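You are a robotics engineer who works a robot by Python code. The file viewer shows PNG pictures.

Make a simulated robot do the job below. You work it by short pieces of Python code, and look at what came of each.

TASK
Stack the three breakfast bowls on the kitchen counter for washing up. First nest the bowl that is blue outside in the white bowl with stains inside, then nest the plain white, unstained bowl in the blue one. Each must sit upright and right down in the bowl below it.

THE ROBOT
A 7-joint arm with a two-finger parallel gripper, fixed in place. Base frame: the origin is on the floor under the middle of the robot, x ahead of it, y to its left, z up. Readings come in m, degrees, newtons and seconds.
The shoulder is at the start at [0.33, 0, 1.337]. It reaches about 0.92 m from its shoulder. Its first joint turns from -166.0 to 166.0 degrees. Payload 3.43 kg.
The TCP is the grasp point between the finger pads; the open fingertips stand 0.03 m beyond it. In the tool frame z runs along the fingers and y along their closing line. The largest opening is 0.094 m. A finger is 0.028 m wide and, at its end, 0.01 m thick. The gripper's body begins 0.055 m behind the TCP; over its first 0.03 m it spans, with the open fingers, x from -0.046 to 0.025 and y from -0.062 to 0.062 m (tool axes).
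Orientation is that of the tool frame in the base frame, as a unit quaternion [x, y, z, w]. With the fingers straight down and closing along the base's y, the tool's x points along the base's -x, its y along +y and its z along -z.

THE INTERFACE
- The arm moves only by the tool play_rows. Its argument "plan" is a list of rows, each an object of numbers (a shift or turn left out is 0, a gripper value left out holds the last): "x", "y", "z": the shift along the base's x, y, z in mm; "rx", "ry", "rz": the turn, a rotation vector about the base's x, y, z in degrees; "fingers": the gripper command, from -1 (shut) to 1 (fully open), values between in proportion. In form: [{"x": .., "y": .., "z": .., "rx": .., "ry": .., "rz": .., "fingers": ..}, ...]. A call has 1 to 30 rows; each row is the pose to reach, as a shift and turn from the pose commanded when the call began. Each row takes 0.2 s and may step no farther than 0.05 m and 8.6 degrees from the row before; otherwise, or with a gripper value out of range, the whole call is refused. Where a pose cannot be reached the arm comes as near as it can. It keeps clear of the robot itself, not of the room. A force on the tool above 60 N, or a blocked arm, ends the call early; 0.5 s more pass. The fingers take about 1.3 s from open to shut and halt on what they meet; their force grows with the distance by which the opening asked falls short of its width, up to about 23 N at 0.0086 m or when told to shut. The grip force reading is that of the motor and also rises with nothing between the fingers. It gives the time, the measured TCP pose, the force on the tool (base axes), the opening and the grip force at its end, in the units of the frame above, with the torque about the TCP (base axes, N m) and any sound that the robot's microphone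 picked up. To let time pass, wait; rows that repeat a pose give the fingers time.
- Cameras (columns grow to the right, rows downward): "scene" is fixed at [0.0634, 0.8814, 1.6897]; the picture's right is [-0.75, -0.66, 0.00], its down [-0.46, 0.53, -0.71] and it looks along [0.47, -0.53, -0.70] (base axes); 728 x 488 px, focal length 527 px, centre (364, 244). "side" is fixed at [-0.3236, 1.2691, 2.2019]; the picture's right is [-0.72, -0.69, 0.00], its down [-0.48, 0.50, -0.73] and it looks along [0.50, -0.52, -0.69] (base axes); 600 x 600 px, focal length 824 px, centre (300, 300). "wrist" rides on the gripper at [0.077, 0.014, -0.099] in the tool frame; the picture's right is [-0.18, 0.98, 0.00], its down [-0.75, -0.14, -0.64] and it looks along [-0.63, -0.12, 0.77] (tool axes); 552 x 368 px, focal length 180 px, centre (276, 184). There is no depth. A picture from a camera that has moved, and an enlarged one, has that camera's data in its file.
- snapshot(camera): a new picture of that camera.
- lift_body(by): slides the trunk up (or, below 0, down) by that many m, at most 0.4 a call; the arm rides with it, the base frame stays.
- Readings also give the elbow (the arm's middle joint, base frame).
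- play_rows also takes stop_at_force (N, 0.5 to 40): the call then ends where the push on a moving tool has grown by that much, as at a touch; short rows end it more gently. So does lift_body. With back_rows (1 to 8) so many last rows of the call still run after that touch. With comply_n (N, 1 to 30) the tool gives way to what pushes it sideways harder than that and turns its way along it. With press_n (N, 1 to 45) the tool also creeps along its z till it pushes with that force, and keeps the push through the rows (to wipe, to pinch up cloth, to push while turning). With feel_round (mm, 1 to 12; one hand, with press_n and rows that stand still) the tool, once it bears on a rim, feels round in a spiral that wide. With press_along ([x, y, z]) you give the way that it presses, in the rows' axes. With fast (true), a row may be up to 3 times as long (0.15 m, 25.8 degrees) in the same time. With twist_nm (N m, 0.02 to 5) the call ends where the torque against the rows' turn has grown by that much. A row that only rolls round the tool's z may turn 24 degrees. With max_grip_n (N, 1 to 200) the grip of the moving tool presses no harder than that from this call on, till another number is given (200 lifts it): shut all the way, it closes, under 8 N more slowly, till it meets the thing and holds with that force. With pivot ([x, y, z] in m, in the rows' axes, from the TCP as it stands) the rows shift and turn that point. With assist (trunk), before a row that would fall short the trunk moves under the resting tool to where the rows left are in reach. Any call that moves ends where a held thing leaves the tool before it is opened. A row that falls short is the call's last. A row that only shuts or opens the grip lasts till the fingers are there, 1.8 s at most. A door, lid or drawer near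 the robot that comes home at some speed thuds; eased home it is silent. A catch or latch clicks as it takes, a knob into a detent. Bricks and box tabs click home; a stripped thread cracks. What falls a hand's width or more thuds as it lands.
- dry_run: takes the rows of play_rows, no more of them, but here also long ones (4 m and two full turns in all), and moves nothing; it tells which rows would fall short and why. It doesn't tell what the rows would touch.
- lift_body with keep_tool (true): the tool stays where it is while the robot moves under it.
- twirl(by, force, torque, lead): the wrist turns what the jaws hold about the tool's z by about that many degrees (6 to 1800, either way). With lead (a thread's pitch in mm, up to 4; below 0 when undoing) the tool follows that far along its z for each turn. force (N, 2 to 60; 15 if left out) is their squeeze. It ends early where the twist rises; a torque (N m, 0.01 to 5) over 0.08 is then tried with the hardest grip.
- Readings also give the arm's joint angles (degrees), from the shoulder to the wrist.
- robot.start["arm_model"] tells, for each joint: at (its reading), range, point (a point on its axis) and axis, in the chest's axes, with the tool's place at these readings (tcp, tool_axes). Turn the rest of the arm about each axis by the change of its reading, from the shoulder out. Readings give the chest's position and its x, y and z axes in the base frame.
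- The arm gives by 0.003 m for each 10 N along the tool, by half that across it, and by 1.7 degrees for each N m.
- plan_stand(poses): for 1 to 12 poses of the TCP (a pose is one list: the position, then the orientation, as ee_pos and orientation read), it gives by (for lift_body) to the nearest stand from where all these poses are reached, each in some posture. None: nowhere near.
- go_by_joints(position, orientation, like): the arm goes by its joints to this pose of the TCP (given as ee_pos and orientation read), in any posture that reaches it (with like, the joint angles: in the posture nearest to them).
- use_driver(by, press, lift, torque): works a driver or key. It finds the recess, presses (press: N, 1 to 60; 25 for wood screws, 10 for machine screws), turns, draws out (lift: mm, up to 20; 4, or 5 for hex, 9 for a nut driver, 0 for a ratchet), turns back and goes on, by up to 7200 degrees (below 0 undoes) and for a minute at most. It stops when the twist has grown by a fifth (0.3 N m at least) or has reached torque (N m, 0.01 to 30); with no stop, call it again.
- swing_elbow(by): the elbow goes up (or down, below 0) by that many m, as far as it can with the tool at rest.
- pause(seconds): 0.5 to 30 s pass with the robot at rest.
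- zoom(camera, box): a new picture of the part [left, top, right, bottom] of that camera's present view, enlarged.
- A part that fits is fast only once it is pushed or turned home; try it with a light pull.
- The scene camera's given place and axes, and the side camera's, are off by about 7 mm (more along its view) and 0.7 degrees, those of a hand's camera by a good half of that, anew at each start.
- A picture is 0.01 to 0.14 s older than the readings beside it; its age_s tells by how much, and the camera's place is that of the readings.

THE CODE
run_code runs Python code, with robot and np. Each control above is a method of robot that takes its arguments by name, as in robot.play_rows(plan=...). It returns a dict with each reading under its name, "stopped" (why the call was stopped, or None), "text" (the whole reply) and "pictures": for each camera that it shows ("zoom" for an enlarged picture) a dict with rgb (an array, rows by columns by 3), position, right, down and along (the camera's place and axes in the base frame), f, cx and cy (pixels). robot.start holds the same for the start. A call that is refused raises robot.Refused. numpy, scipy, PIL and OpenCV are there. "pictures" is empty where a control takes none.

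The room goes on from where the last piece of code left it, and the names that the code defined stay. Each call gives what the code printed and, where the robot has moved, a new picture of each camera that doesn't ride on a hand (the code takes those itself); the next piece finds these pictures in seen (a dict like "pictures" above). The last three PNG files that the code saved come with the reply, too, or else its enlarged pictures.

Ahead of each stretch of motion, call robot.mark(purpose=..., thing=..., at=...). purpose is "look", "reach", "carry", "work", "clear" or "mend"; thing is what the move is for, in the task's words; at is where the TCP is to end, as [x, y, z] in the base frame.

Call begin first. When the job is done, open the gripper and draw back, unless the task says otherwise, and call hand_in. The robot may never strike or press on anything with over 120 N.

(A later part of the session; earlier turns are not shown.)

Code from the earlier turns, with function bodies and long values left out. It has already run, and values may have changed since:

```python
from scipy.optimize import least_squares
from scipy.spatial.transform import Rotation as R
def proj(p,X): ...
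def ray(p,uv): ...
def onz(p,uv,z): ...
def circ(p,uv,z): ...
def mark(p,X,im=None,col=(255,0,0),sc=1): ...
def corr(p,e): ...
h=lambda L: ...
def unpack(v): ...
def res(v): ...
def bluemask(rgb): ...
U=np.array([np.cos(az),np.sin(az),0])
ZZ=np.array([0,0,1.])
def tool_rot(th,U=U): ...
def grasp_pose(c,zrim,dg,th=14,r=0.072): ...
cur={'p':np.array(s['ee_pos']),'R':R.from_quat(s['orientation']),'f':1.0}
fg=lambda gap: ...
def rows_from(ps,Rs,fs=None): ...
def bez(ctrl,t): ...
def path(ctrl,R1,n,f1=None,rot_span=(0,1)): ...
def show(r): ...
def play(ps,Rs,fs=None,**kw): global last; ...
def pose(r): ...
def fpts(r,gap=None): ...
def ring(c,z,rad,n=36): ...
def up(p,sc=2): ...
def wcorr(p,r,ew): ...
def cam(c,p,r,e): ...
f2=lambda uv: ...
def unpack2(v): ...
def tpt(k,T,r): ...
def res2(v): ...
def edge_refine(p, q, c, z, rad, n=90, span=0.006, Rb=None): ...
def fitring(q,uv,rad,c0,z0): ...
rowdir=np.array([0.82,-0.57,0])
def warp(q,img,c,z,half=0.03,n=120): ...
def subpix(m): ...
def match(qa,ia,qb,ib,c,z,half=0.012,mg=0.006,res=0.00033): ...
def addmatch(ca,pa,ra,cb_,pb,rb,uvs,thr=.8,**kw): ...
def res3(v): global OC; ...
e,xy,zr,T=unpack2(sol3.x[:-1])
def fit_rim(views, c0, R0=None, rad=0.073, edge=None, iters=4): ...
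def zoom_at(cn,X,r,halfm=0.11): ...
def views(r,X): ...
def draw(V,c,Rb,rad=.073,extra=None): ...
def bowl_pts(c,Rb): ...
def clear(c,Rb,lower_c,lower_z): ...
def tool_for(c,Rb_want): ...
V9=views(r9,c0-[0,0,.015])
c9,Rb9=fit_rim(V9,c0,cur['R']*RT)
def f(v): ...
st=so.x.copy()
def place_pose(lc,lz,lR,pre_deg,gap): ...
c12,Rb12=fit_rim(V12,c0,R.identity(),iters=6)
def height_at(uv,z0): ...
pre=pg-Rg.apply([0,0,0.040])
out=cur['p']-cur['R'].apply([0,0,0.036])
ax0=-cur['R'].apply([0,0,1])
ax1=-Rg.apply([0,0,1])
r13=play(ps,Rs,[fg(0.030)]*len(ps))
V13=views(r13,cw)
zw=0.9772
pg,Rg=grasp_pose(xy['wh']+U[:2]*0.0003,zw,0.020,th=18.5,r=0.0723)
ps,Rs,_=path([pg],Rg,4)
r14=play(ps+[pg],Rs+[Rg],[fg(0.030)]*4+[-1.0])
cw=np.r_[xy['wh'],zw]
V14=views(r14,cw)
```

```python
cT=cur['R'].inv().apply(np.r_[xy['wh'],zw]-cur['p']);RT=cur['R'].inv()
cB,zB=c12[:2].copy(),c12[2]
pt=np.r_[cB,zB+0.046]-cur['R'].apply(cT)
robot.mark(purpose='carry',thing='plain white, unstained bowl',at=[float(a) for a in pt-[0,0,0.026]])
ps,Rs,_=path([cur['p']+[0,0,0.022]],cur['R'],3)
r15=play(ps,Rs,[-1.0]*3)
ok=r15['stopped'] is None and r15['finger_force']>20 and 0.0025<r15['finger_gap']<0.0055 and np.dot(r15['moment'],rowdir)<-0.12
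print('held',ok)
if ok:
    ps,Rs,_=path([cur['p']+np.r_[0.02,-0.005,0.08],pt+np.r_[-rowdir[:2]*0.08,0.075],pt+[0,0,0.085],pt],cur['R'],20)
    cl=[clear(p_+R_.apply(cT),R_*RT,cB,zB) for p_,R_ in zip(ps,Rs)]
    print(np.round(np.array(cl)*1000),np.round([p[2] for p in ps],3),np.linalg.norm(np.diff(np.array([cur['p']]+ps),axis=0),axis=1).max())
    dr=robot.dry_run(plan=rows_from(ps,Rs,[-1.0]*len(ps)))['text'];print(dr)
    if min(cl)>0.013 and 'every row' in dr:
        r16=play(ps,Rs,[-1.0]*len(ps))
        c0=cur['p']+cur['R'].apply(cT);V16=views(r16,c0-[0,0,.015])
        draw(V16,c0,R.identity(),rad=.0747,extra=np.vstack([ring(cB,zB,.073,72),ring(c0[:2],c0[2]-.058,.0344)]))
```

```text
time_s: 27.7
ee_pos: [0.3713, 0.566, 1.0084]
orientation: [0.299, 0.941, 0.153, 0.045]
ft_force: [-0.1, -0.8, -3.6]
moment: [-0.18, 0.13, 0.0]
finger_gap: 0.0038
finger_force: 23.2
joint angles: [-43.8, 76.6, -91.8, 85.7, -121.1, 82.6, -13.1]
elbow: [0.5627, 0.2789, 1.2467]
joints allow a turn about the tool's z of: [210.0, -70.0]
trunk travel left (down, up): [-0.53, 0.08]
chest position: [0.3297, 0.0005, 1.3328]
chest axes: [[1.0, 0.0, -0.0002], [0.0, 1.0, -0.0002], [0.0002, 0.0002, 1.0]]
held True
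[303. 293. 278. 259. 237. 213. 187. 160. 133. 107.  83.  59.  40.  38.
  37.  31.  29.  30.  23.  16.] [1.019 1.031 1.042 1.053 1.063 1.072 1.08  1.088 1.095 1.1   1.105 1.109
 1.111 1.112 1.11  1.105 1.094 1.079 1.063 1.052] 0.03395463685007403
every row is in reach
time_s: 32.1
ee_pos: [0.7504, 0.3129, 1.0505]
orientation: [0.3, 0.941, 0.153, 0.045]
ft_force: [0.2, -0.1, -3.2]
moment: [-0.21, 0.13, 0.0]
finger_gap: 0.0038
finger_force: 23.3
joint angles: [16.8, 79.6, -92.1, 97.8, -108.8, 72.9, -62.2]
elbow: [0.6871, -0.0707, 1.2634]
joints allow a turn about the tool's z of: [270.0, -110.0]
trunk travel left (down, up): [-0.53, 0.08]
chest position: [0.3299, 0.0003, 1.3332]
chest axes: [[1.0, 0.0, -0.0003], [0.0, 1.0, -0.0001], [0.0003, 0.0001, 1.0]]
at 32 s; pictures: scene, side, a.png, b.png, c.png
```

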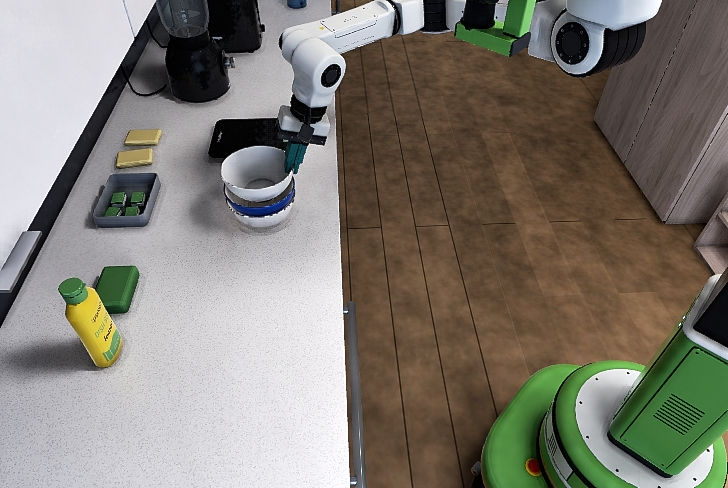

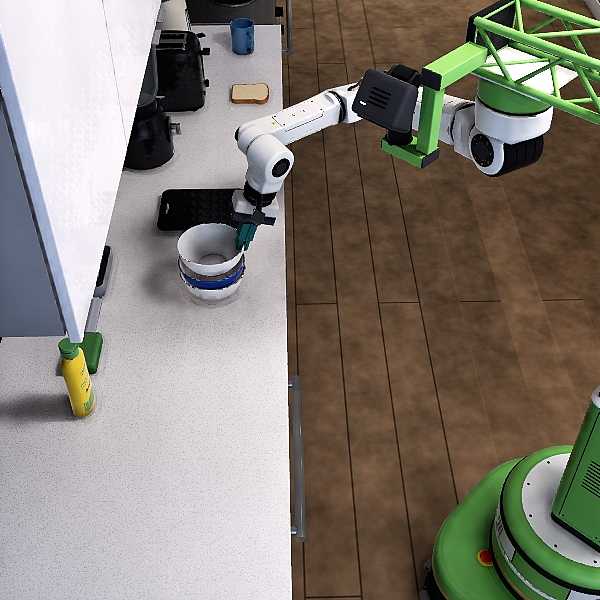

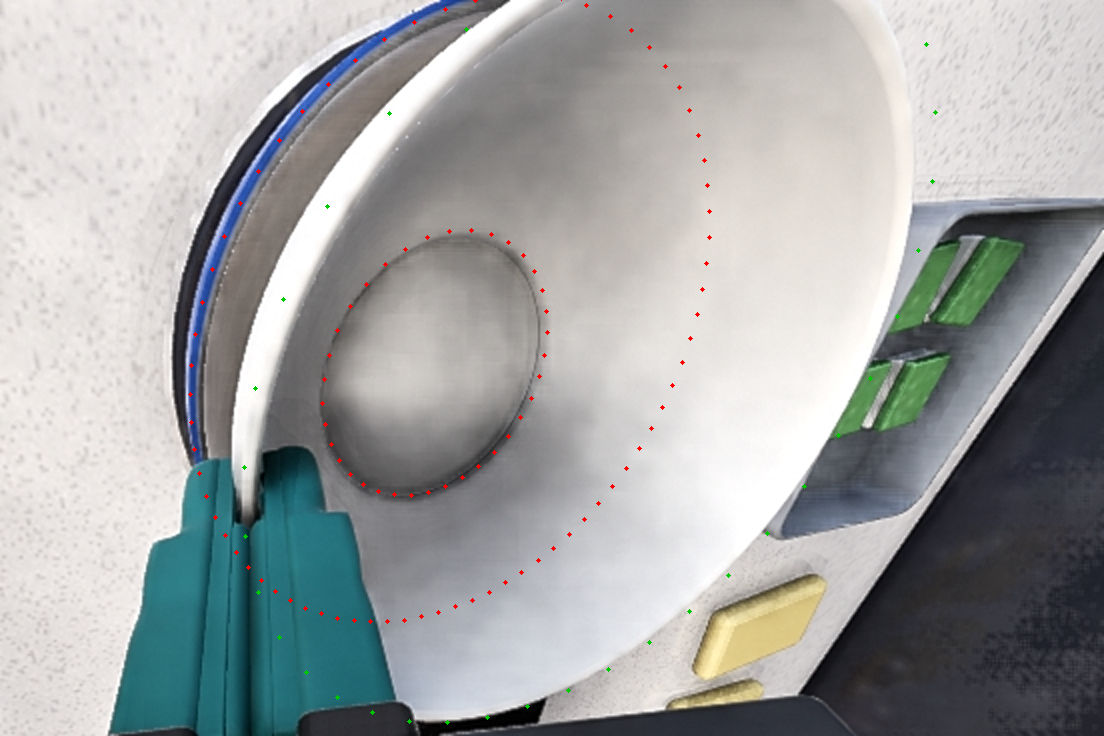

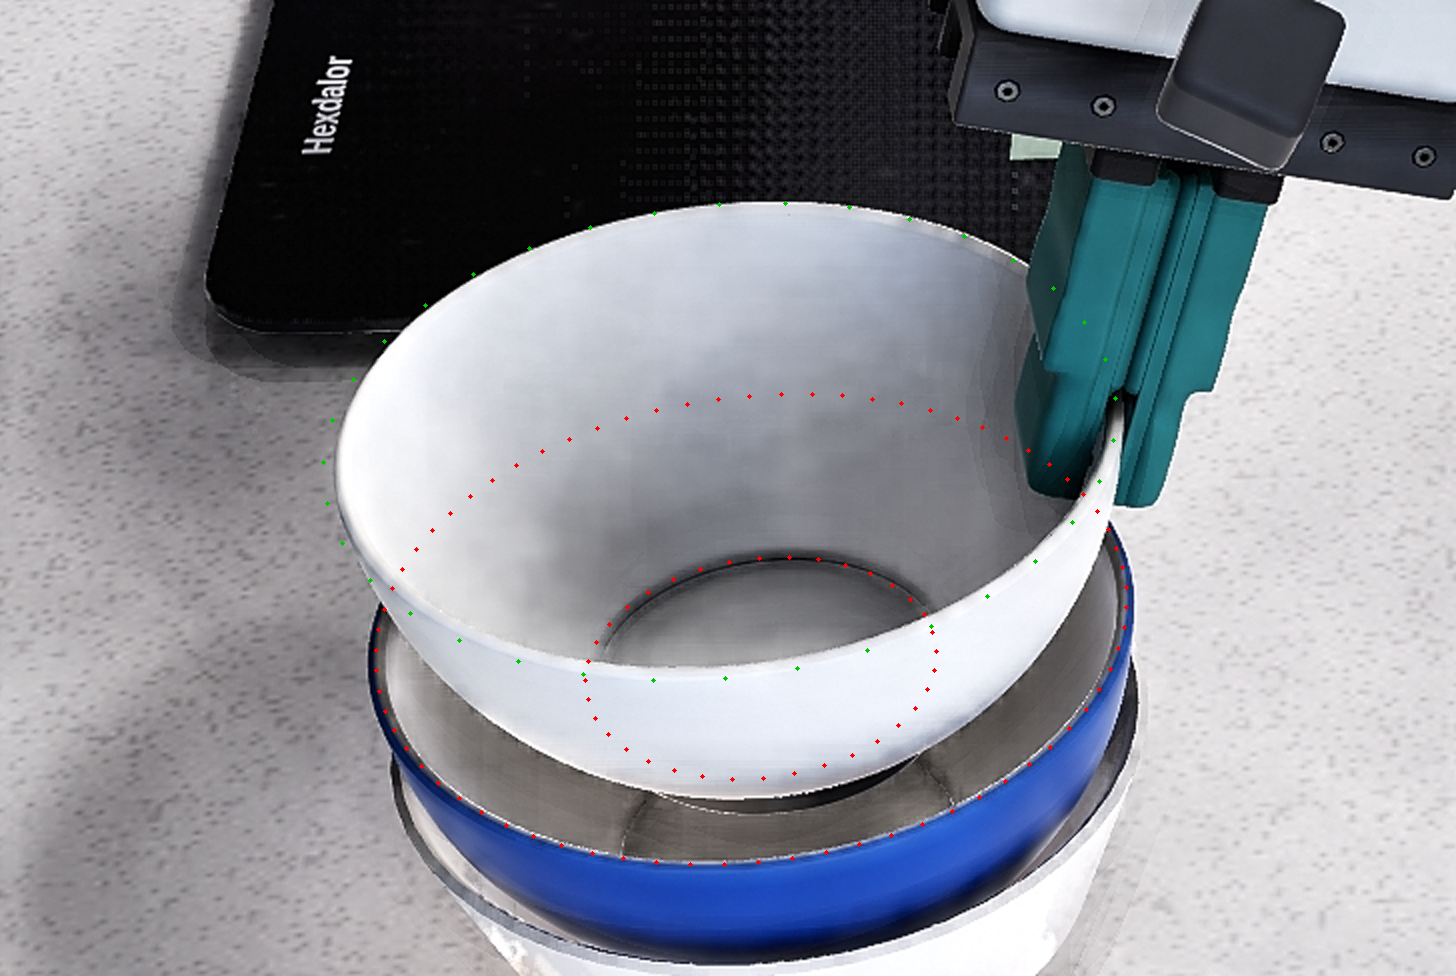

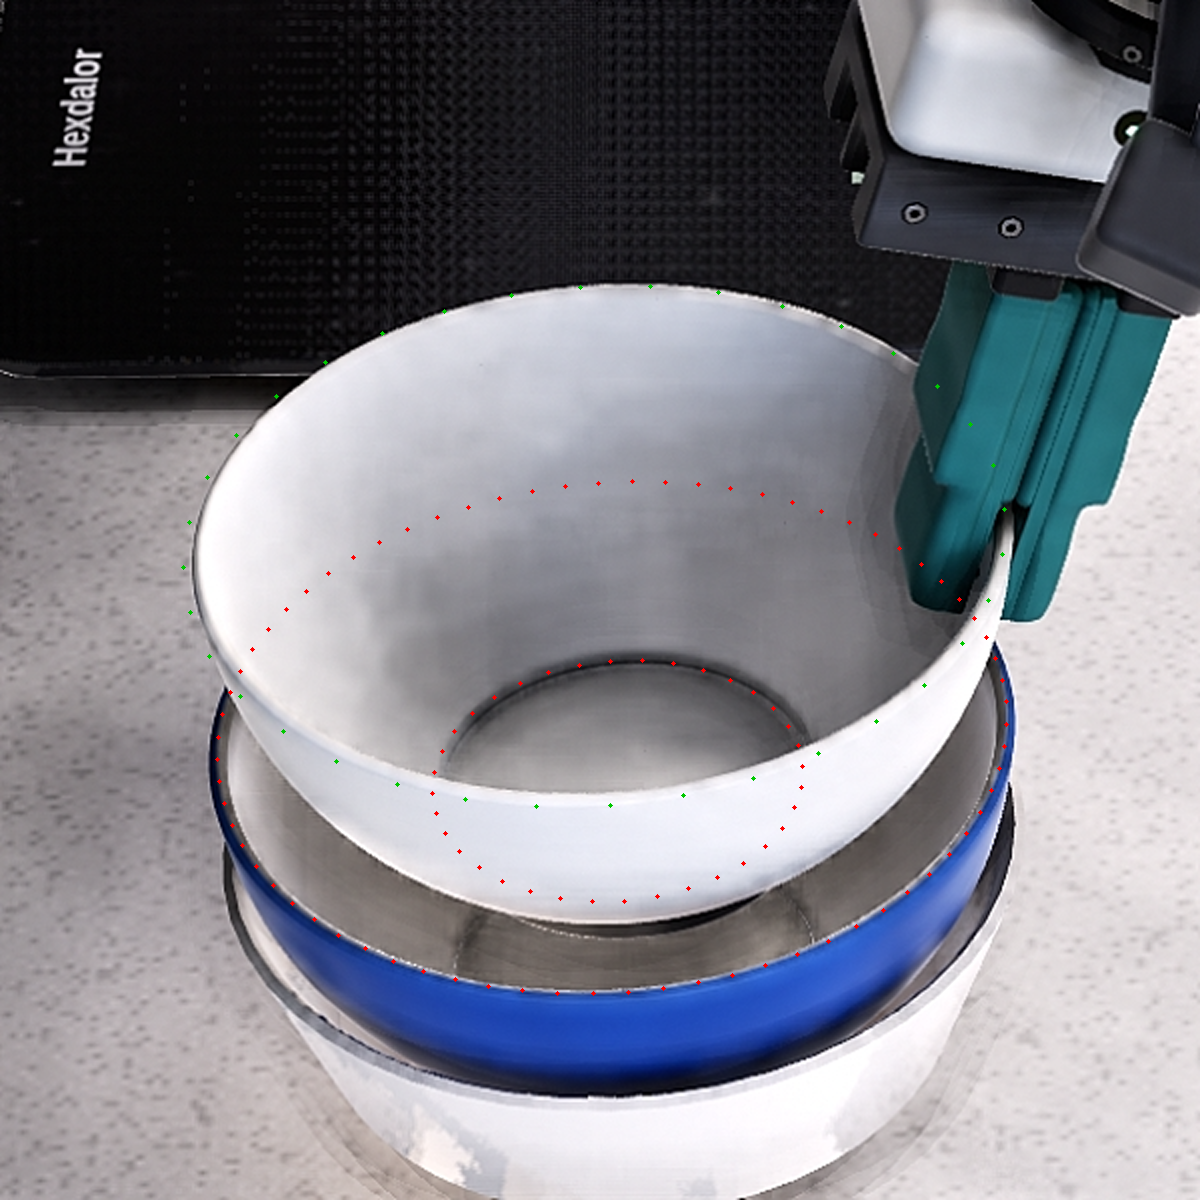

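```python
def fit_white(V,pts,c0,R0=None,Ro=0.0745):
    def f(v):
        n=R.from_rotvec([v[3],v[4],0]).apply(ZZ);o=[]
        for i,kind,uv in pts:
            cn,p,r=V[i];q=cam(cn,p,r,e);d=ray(q,h(uv))
            dep,rad={'o':(0.0007,Ro),'i':(0.0003,v[5]),'f':(0.058,0.0344)}[kind]
            c=v[:3]-n*dep;X=q['position']+d*(((c-q['position'])@n)/(d@n))[:,None]
            o+=list(np.linalg.norm(X-c,axis=1)-rad)
        return np.array(o+[(v[5]-.0718)*.3])
    so=least_squares(f,np.r_[c0,0,0,.0718],x_scale=.01,loss='soft_l1',f_scale=.0005);v=so.x
    Rb=R.from_rotvec([v[3],v[4],0]);n=Rb.apply(ZZ)
    print('centre',v[:3],'far side up %.1f, row-side tilt %.1f'%(np.degrees(np.arcsin(n@U)),np.degrees(np.arcsin(n@rowdir))),'ri',v[5],'res',np.std(so.fun))
    return v[:3],Rb
pts=[(1,'o',[(335,470),(350,390),(400,330),(470,278),(560,237),(660,211),(770,201),(870,209),(960,232),(1025,262)]),
(1,'i',[(420,600),(500,640),(600,662),(690,666),(780,659),(870,636),(960,600),(1040,540)]),
(2,'o',[(192,570),(207,490),(250,425),(320,365),(400,325),(500,296),(620,283),(730,290),(830,318),(912,358)]),
(2,'i',[(290,715),(370,760),(470,785),(580,793),(700,780),(800,746),(900,688),(965,620)]),
(0,'o',[(865,0),(897,50),(913,130),(912,220),(895,310),(860,395),(810,475),(750,550),(680,618),(600,675),(520,708),(450,722)]),
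(0,'f',[(325,400),(335,335),(370,280),(420,245),(465,236),(510,255),(535,295),(540,345),(528,400),(495,452),(450,485),(405,497),(360,485),(333,450)])]
c16,Rb16=fit_white(V16,pts,c0);print(c0)
cB16,RB16=fit_rim(V16,c12,Rb12)
cT=cur['R'].inv().apply(c16-cur['p']);RT=cur['R'].inv()*Rb16
t,Rr=pose(r16);print('rim in tool',Rr.inv().apply(c16+Rb16.apply(U*0.073)-t))
pp,Rn=place_pose(cB,zB,0.0742,2.5,0.001)
cc_=pp+Rn.apply(cT);print(pp,cur['p'],cc_,'near rim',cc_+(Rn*RT).apply(U*.073),'clear',clear(cc_,Rn*RT,cB,zB))
```

```text
centre [0.7932 0.3742 1.0428] far side up 0.0, row-side tilt -0.1 ri 0.07202264501438801 res 0.0006680412607294285
[0.7929 0.3757 1.0426]
centre [0.7935 0.3752 0.9957] far side up -0.1 deg, row-side tilt 0.2 deg n [20, 50, 52] med res mm 0.09
rim in tool [ 0.0001 -0.0008  0.0079]
[0.7486 0.3142 1.0292] [0.7495 0.3136 1.0521] [0.7925 0.3751 1.0232] near rim [0.7507 0.3153 1.02  ] clear 0.005775459409728643
at 32 s; pictures: none, as the robot has not moved
```

```python
robot.mark(purpose='carry',thing='plain white, unstained bowl',at=[float(a) for a in pp])
ps,Rs,_=path([pp+[0,0,0.013],pp+[0,0,0.004]],Rn,5,rot_span=(0,.8))
ps+= [pp+[0,0,z] for z in(0.0025,0.0012,0)];Rs+=[Rn]*3
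r17=play(ps,Rs,[-1.0]*len(ps),stop_at_force=2.0)
c0=cur['p']+cur['R'].apply(cT);V17=views(r17,c0-[0,0,.015])
draw(V17,c0,cur['R']*RT,rad=.0745,extra=ring(cB,zB,.073,72))
```

```text
time_s: 34.4
ee_pos: [0.7484, 0.3144, 1.0302]
orientation: [0.298, 0.937, 0.174, 0.053]
ft_force: [-0.7, 0.1, -1.2]
moment: [-0.19, 0.15, 0.02]
finger_gap: 0.0038
finger_force: 23.0
joint angles: [17.8, 77.6, -93.9, 98.8, -112.7, 69.6, -61.2]
elbow: [0.686, -0.0758, 1.2508]
joints allow a turn about the tool's z of: [280.0, -120.0]
trunk travel left (down, up): [-0.529, 0.081]
chest position: [0.3298, 0.0003, 1.3332]
chest axes: [[1.0, 0.0, -0.0003], [0.0, 1.0, -0.0001], [0.0003, 0.0001, 1.0]]
stopped in row 8: the force on the tool changed by as much as was asked; the commanded pose now lies on the row's line, as far along as the tool got
at 34 s; pictures: scene, side, a.png, b.png, c.png
```

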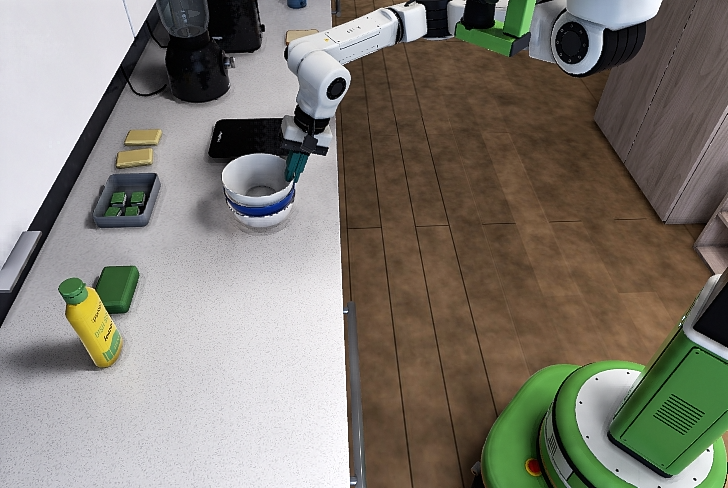

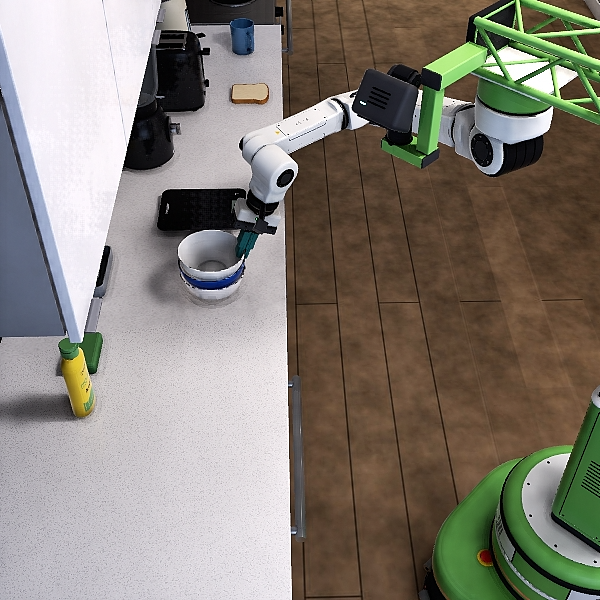

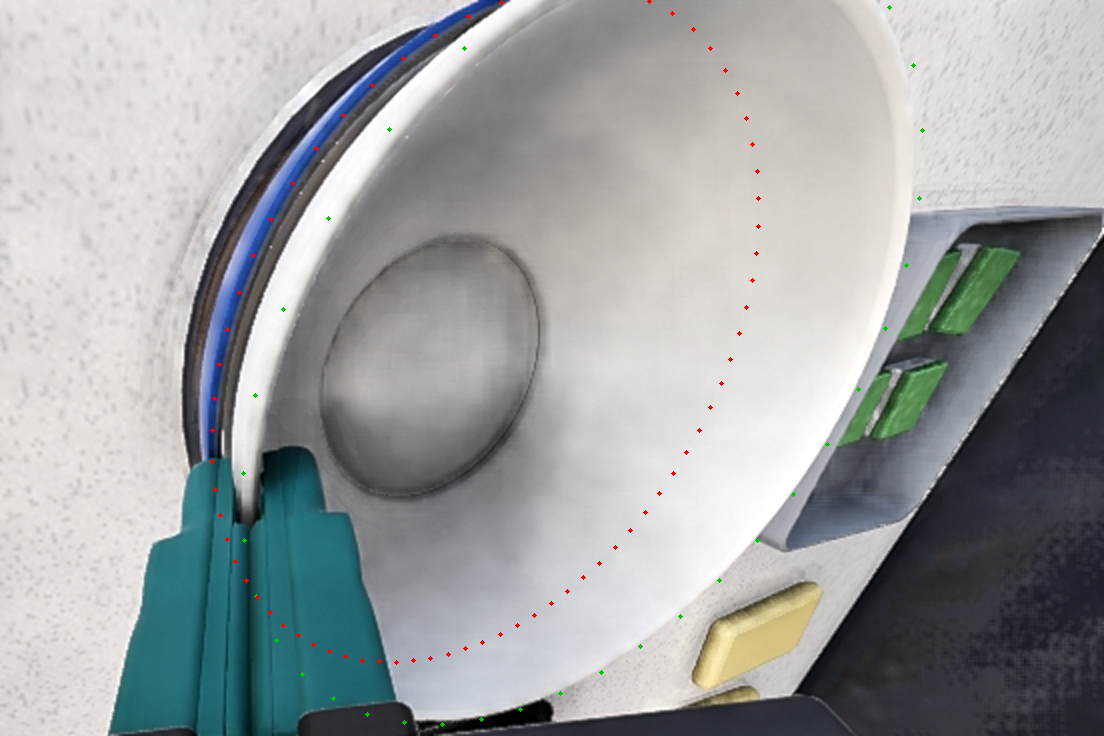

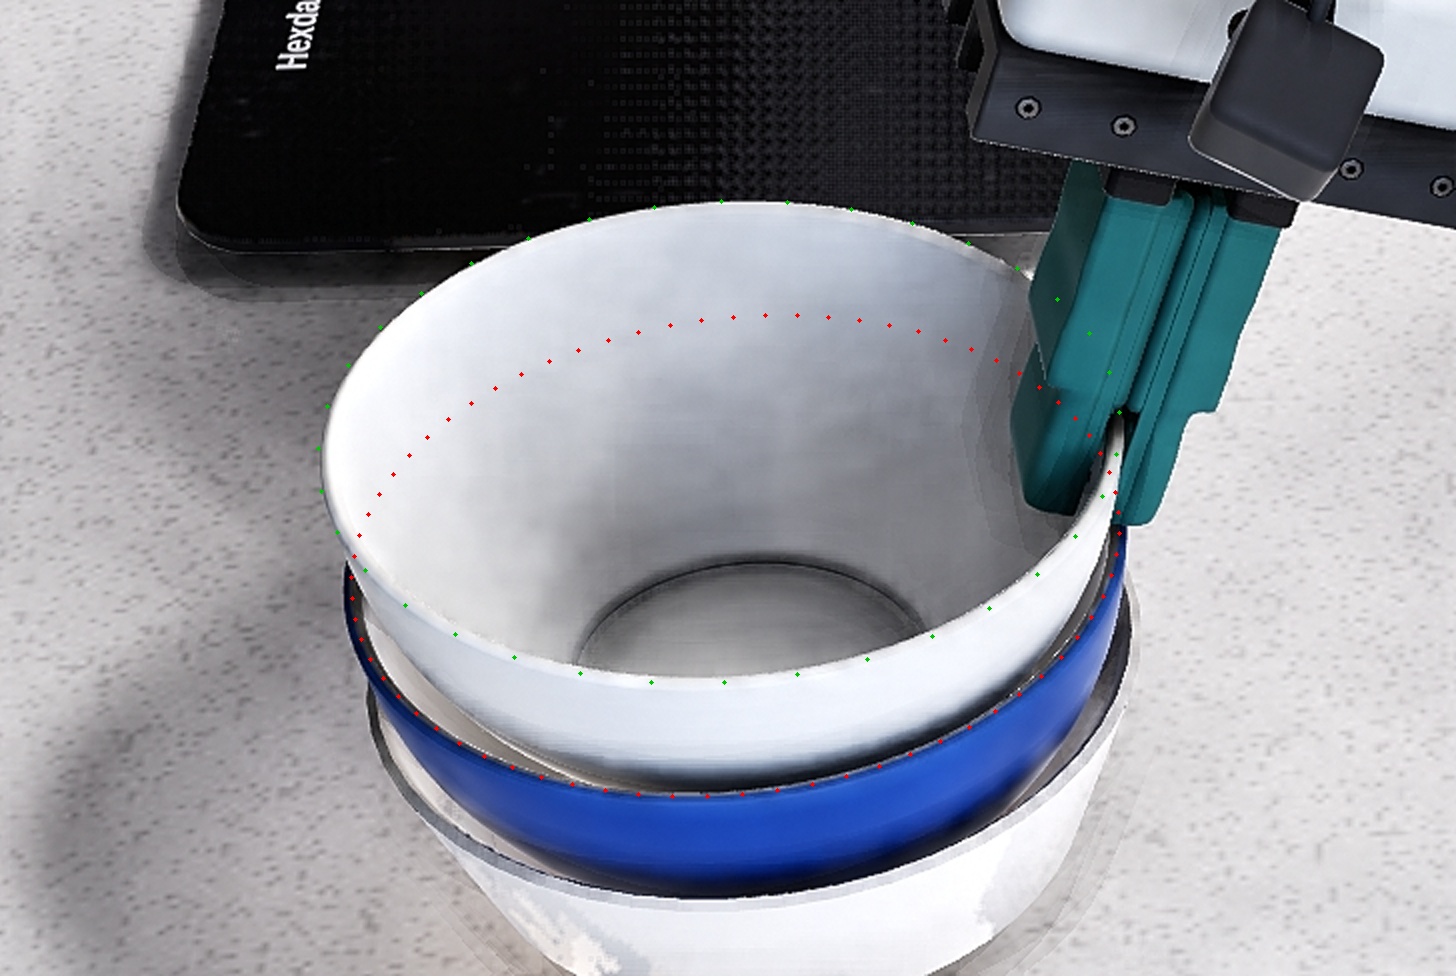

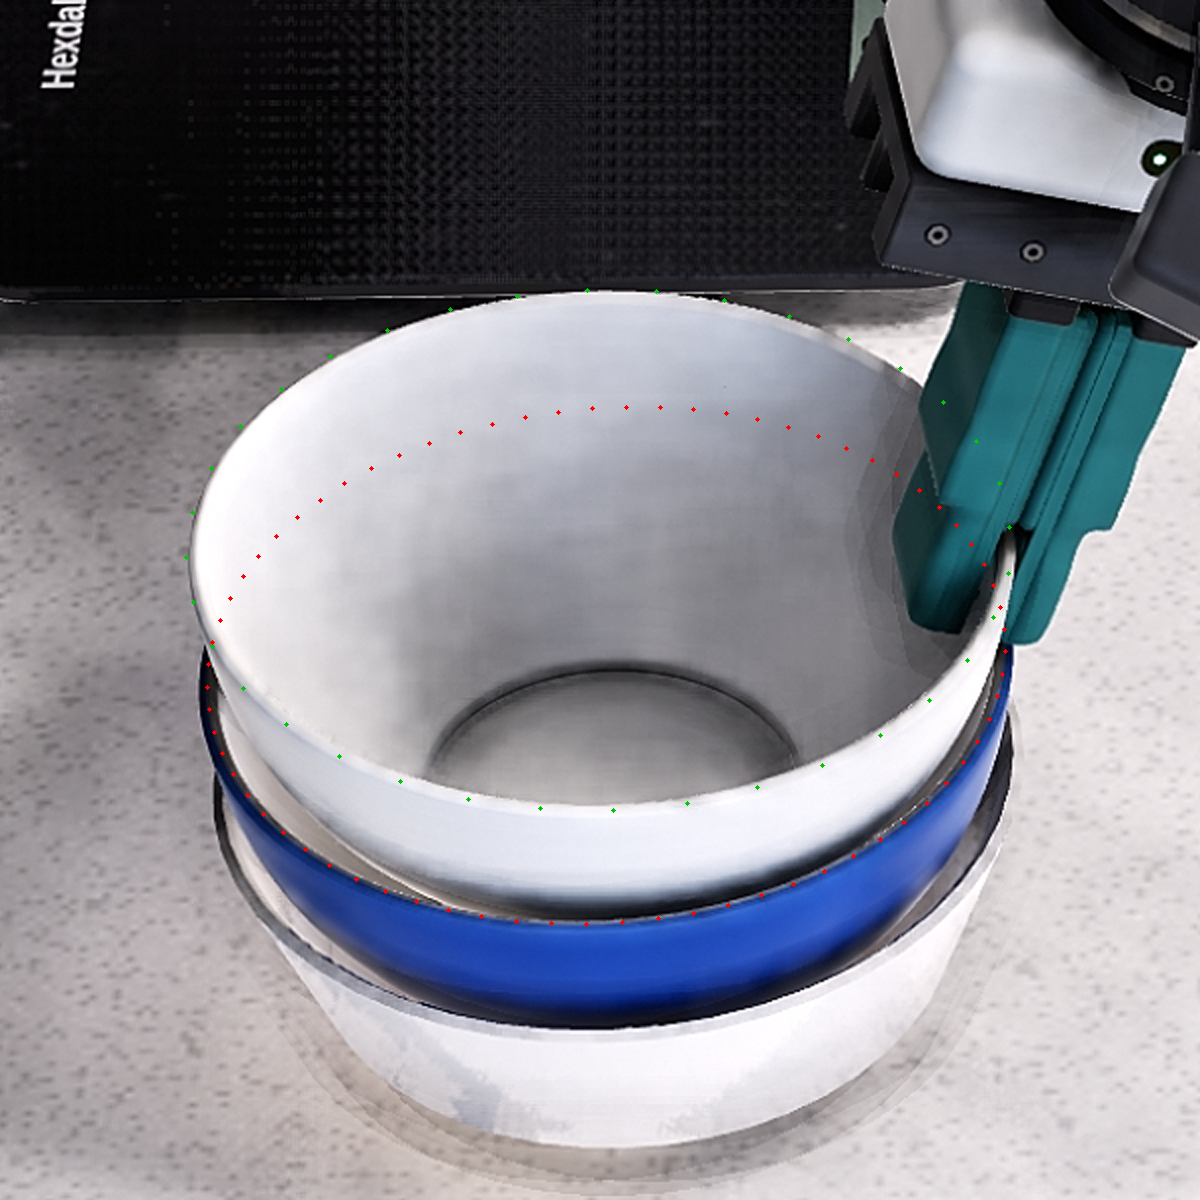

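```python
p1=cur['p']+[0,0,0.001]
robot.mark(purpose='clear',thing='plain white, unstained bowl',at=[float(a) for a in p1])
r18=play([p1]*4,[cur['R']]*4,[fg(0.030)]*4)
c0=np.r_[cB,zB+0.014];V18=views(r18,c0-[0,0,.015])
draw(V18,c0,R.identity(),rad=.0745,extra=ring(cB,zB,.073,72))
```

```text
time_s: 35.9
ee_pos: [0.7495, 0.3141, 1.0303]
orientation: [0.298, 0.937, 0.174, 0.053]
ft_force: [-0.3, 1.2, 0.4]
mean force: [-0.09, -0.1, -0.27]
moment: [0.01, 0.0, 0.03]
finger_gap: 0.0301
finger_force: 0.0
joint angles: [17.8, 77.6, -93.8, 98.8, -112.6, 69.6, -61.2]
elbow: [0.686, -0.0758, 1.2508]
joints allow a turn about the tool's z of: [280.0, -120.0]
trunk travel left (down, up): [-0.529, 0.081]
chest position: [0.3298, 0.0003, 1.3332]
chest axes: [[1.0, 0.0, -0.0002], [0.0, 1.0, -0.0001], [0.0002, 0.0001, 1.0]]
at 36 s; pictures: scene, side, a.png, b.png, c.png
```

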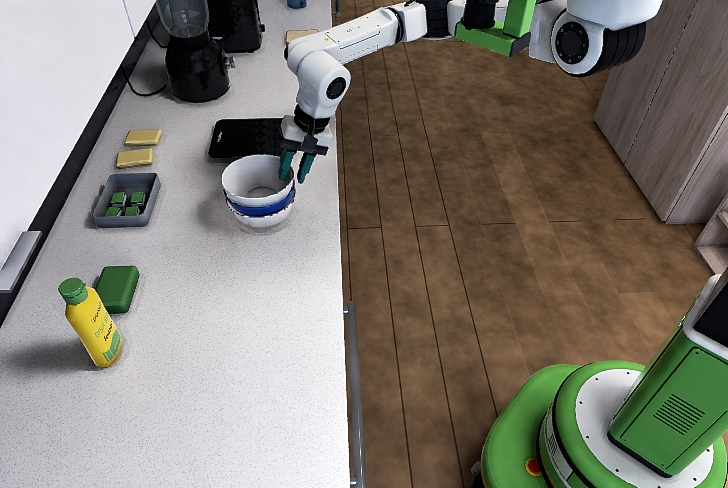

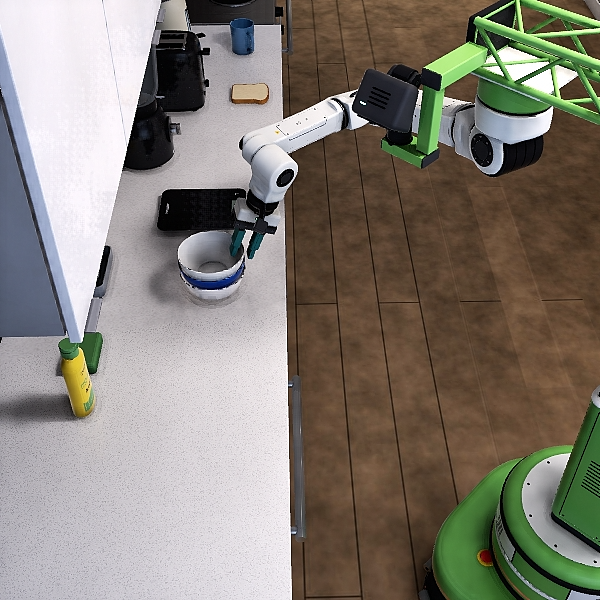

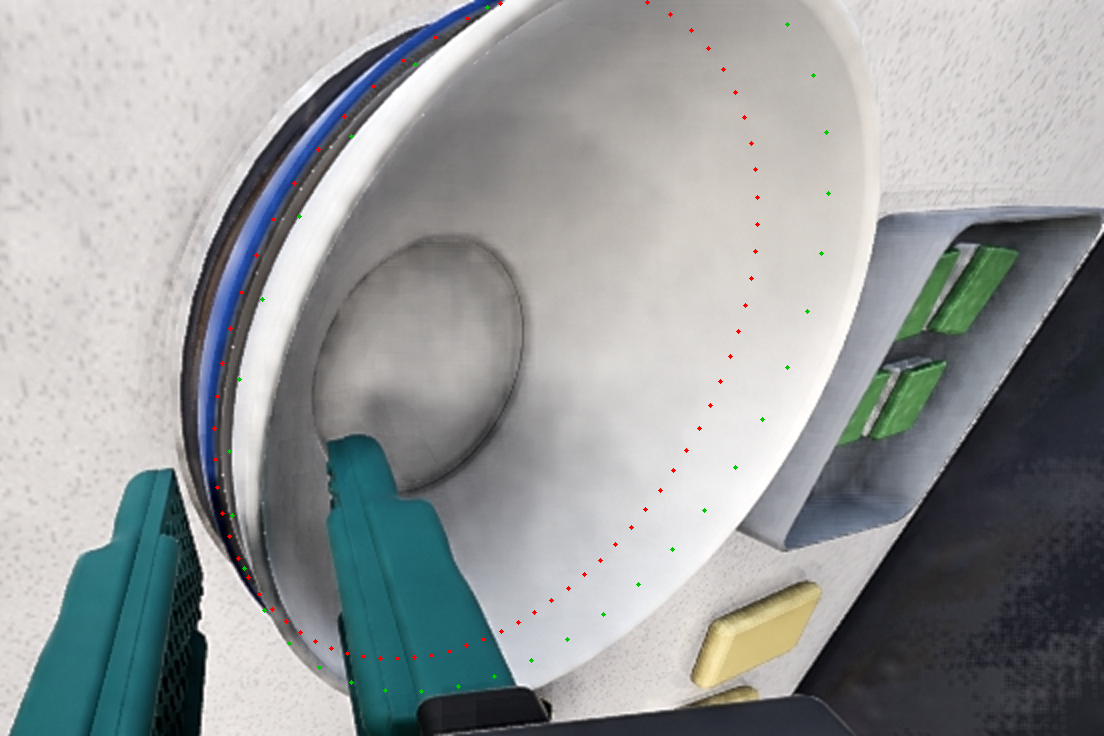

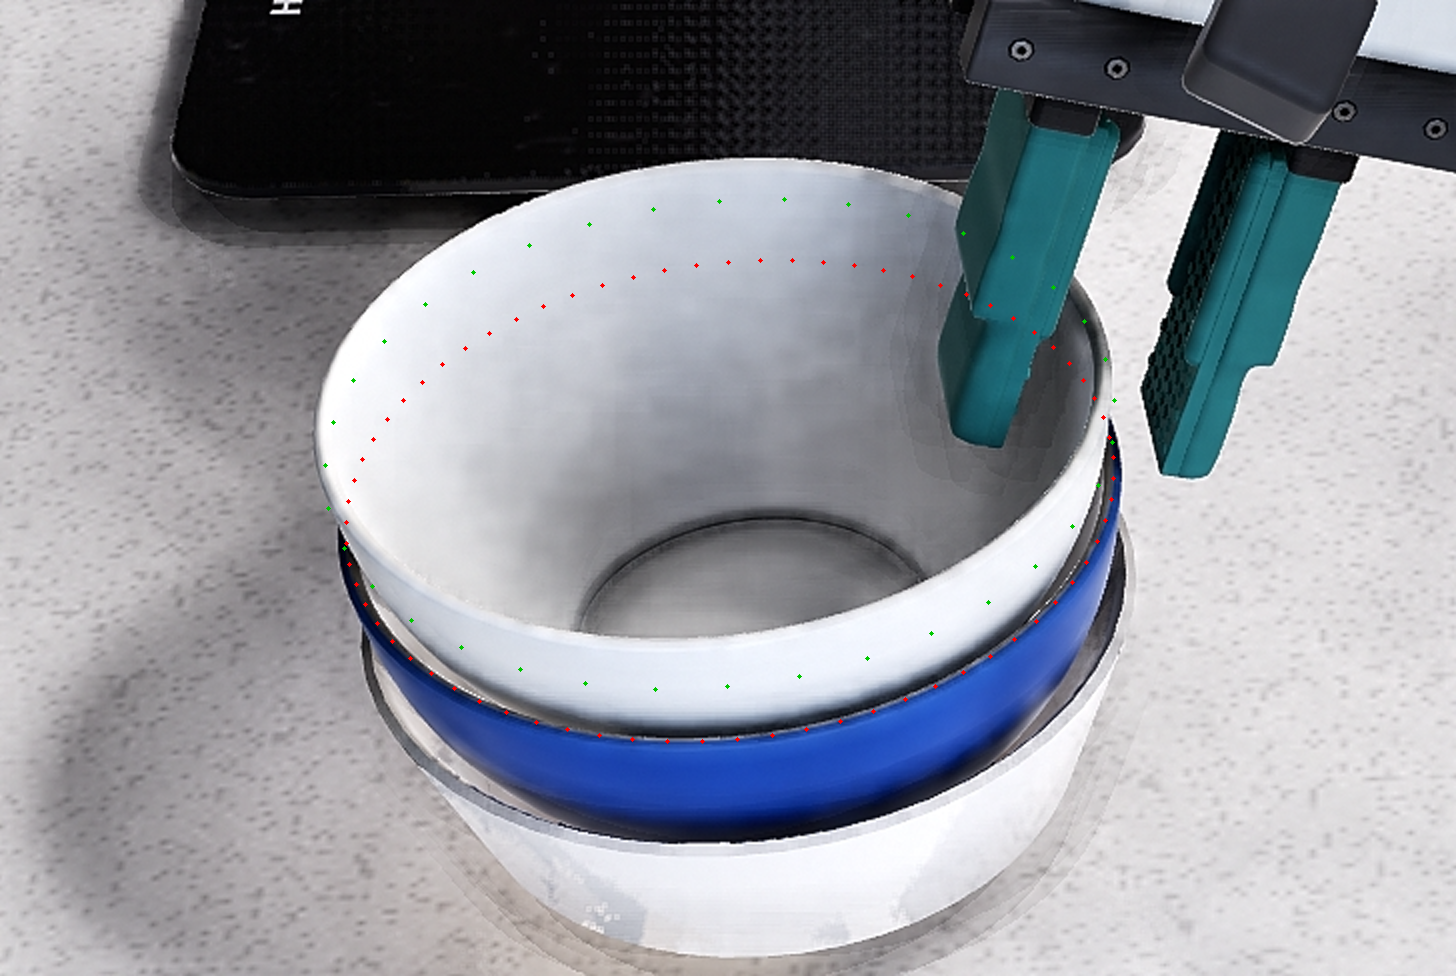

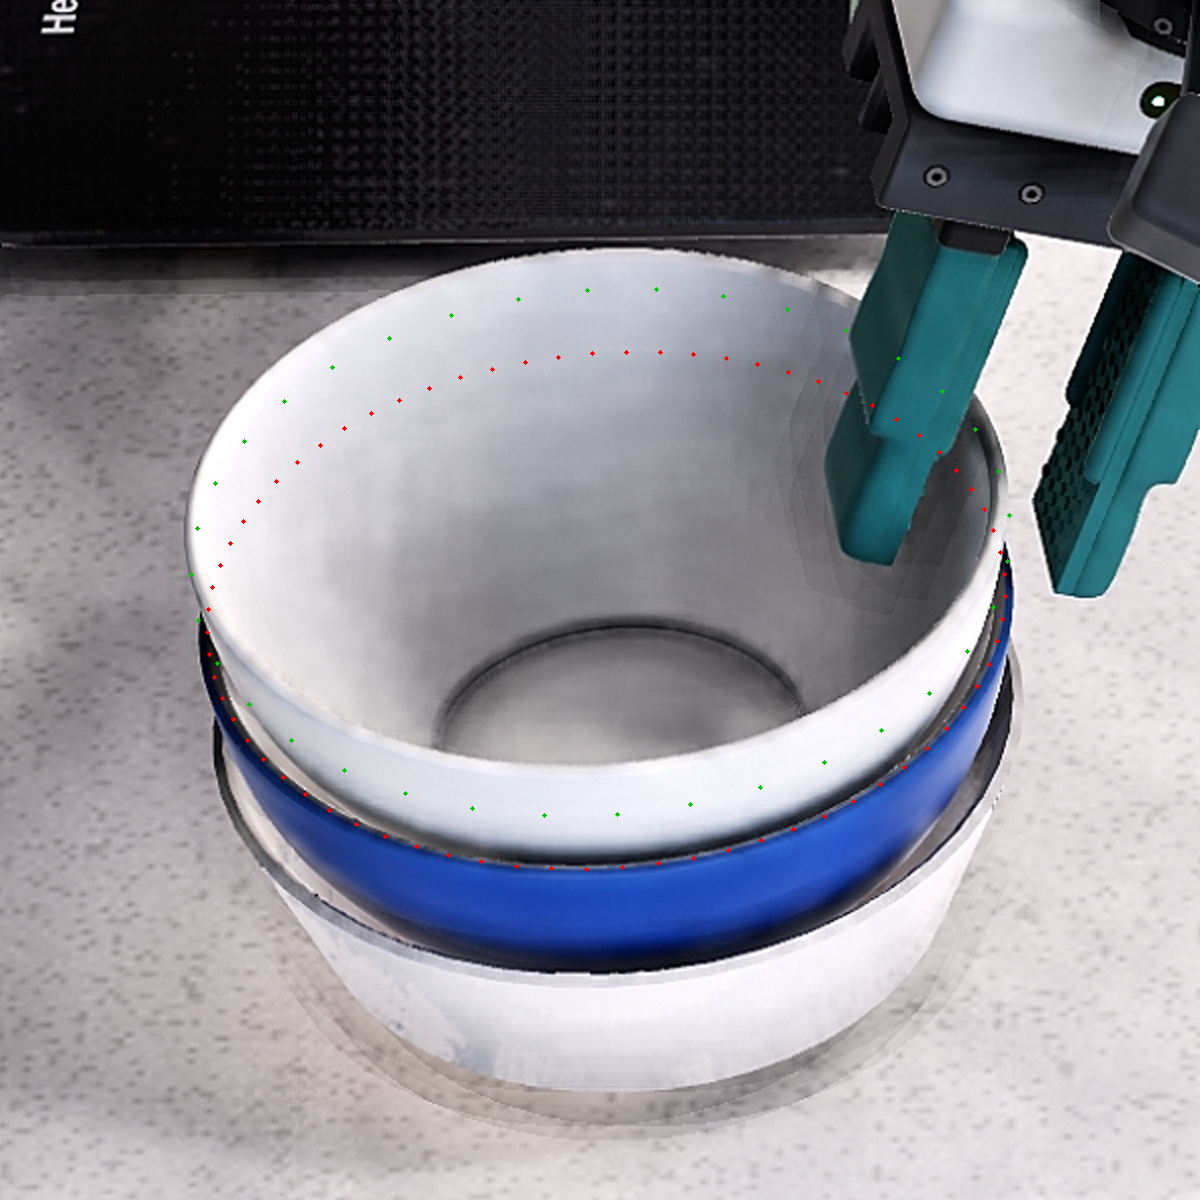

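```python
pts=[(1,'o',[(315,435),(330,360),(380,295),(450,238),(540,194),(640,167),(750,157),(860,166),(950,192),(1085,290),(1108,345),(1112,385)]),
(1,'i',[(400,570),(480,610),(580,632),(670,638),(760,632),(850,611),(940,574),(1030,505)]),
(2,'o',[(185,535),(200,460),(245,390),(315,333),(400,289),(500,260),(620,248),(730,256),(830,285),(975,398),(1002,455),(1006,500)]),
(2,'i',[(280,685),(360,730),(460,756),(570,764),(690,750),(790,716),(890,658),(960,585)]),
(0,'o',[(835,0),(865,55),(879,130),(879,210),(862,300),(830,385),(785,462),(730,535),(665,602),(600,652),(540,686)]),
(0,'f',[(314,400),(325,335),(360,278),(410,243),(450,236),(492,252),(517,292),(523,340),(512,395),(482,445),(440,480),(405,491)])]
c18,Rb18=fit_white(V18,pts,np.r_[cB,1.02]);cB18,RB18=fit_rim(V18,c12,Rb12)
print('proud',c18[2]-cB18[2],'offset',c18[:2]-cB18[:2],cB18[:2]-st[:2])
# foot ring from the pictures taken while the bowls hung free
for nm,V,c,arcs in(('blue',V9,c9,{1:[(660,802),(700,813),(760,818),(820,810),(870,790),(903,769)],2:[(515,929),(560,943),(620,948),(680,942),(725,927),(757,910)]}),
                   ('white',V16,c16,{1:[(657,794),(700,808),(770,814),(830,805),(880,783),(915,756)],2:[(510,918),(555,932),(615,937),(680,929),(730,912),(765,893)]})):
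    f=lambda v:np.concatenate([np.linalg.norm(onz(cam(V[i][0],V[i][1],V[i][2],e),h(uv),c[2]-v[0])[:,:2]-c[:2],axis=1)-v[1] for i,uv in arcs.items()])
    so=least_squares(f,[.067,.04],x_scale=.01);print(nm,'foot depth, radius',so.x,np.std(so.fun))
    so=least_squares(lambda v:f([.067,v[0]]),[.04],x_scale=.01);print('  at depth 67 mm: radius',so.x,np.std(so.fun))
draw(V18,c18,Rb18,rad=.0745,extra=ring(cB18[:2],cB18[2],.073,72))
```

```text
centre [0.7926 0.3763 1.0213] far side up -0.2, row-side tilt -0.3 ri 0.07160080066916275 res 0.0006554708491848459
centre [0.7929 0.3757 0.996 ] far side up -0.0 deg, row-side tilt 0.2 deg n [22, 43, 44] med res mm 0.08
proud 0.025258616947263834 offset [-0.0003  0.0007] [0.0005 0.    ]
blue foot depth, radius [0.0668 0.0354] 0.0002415477643339942
  at depth 67 mm: radius [0.0352] 0.00024267705467440626
white foot depth, radius [0.0681 0.0349] 0.00034524898995390367
  at depth 67 mm: radius [0.0359] 0.0003724578401770913
at 36 s; pictures: a.png, b.png, c.png
```

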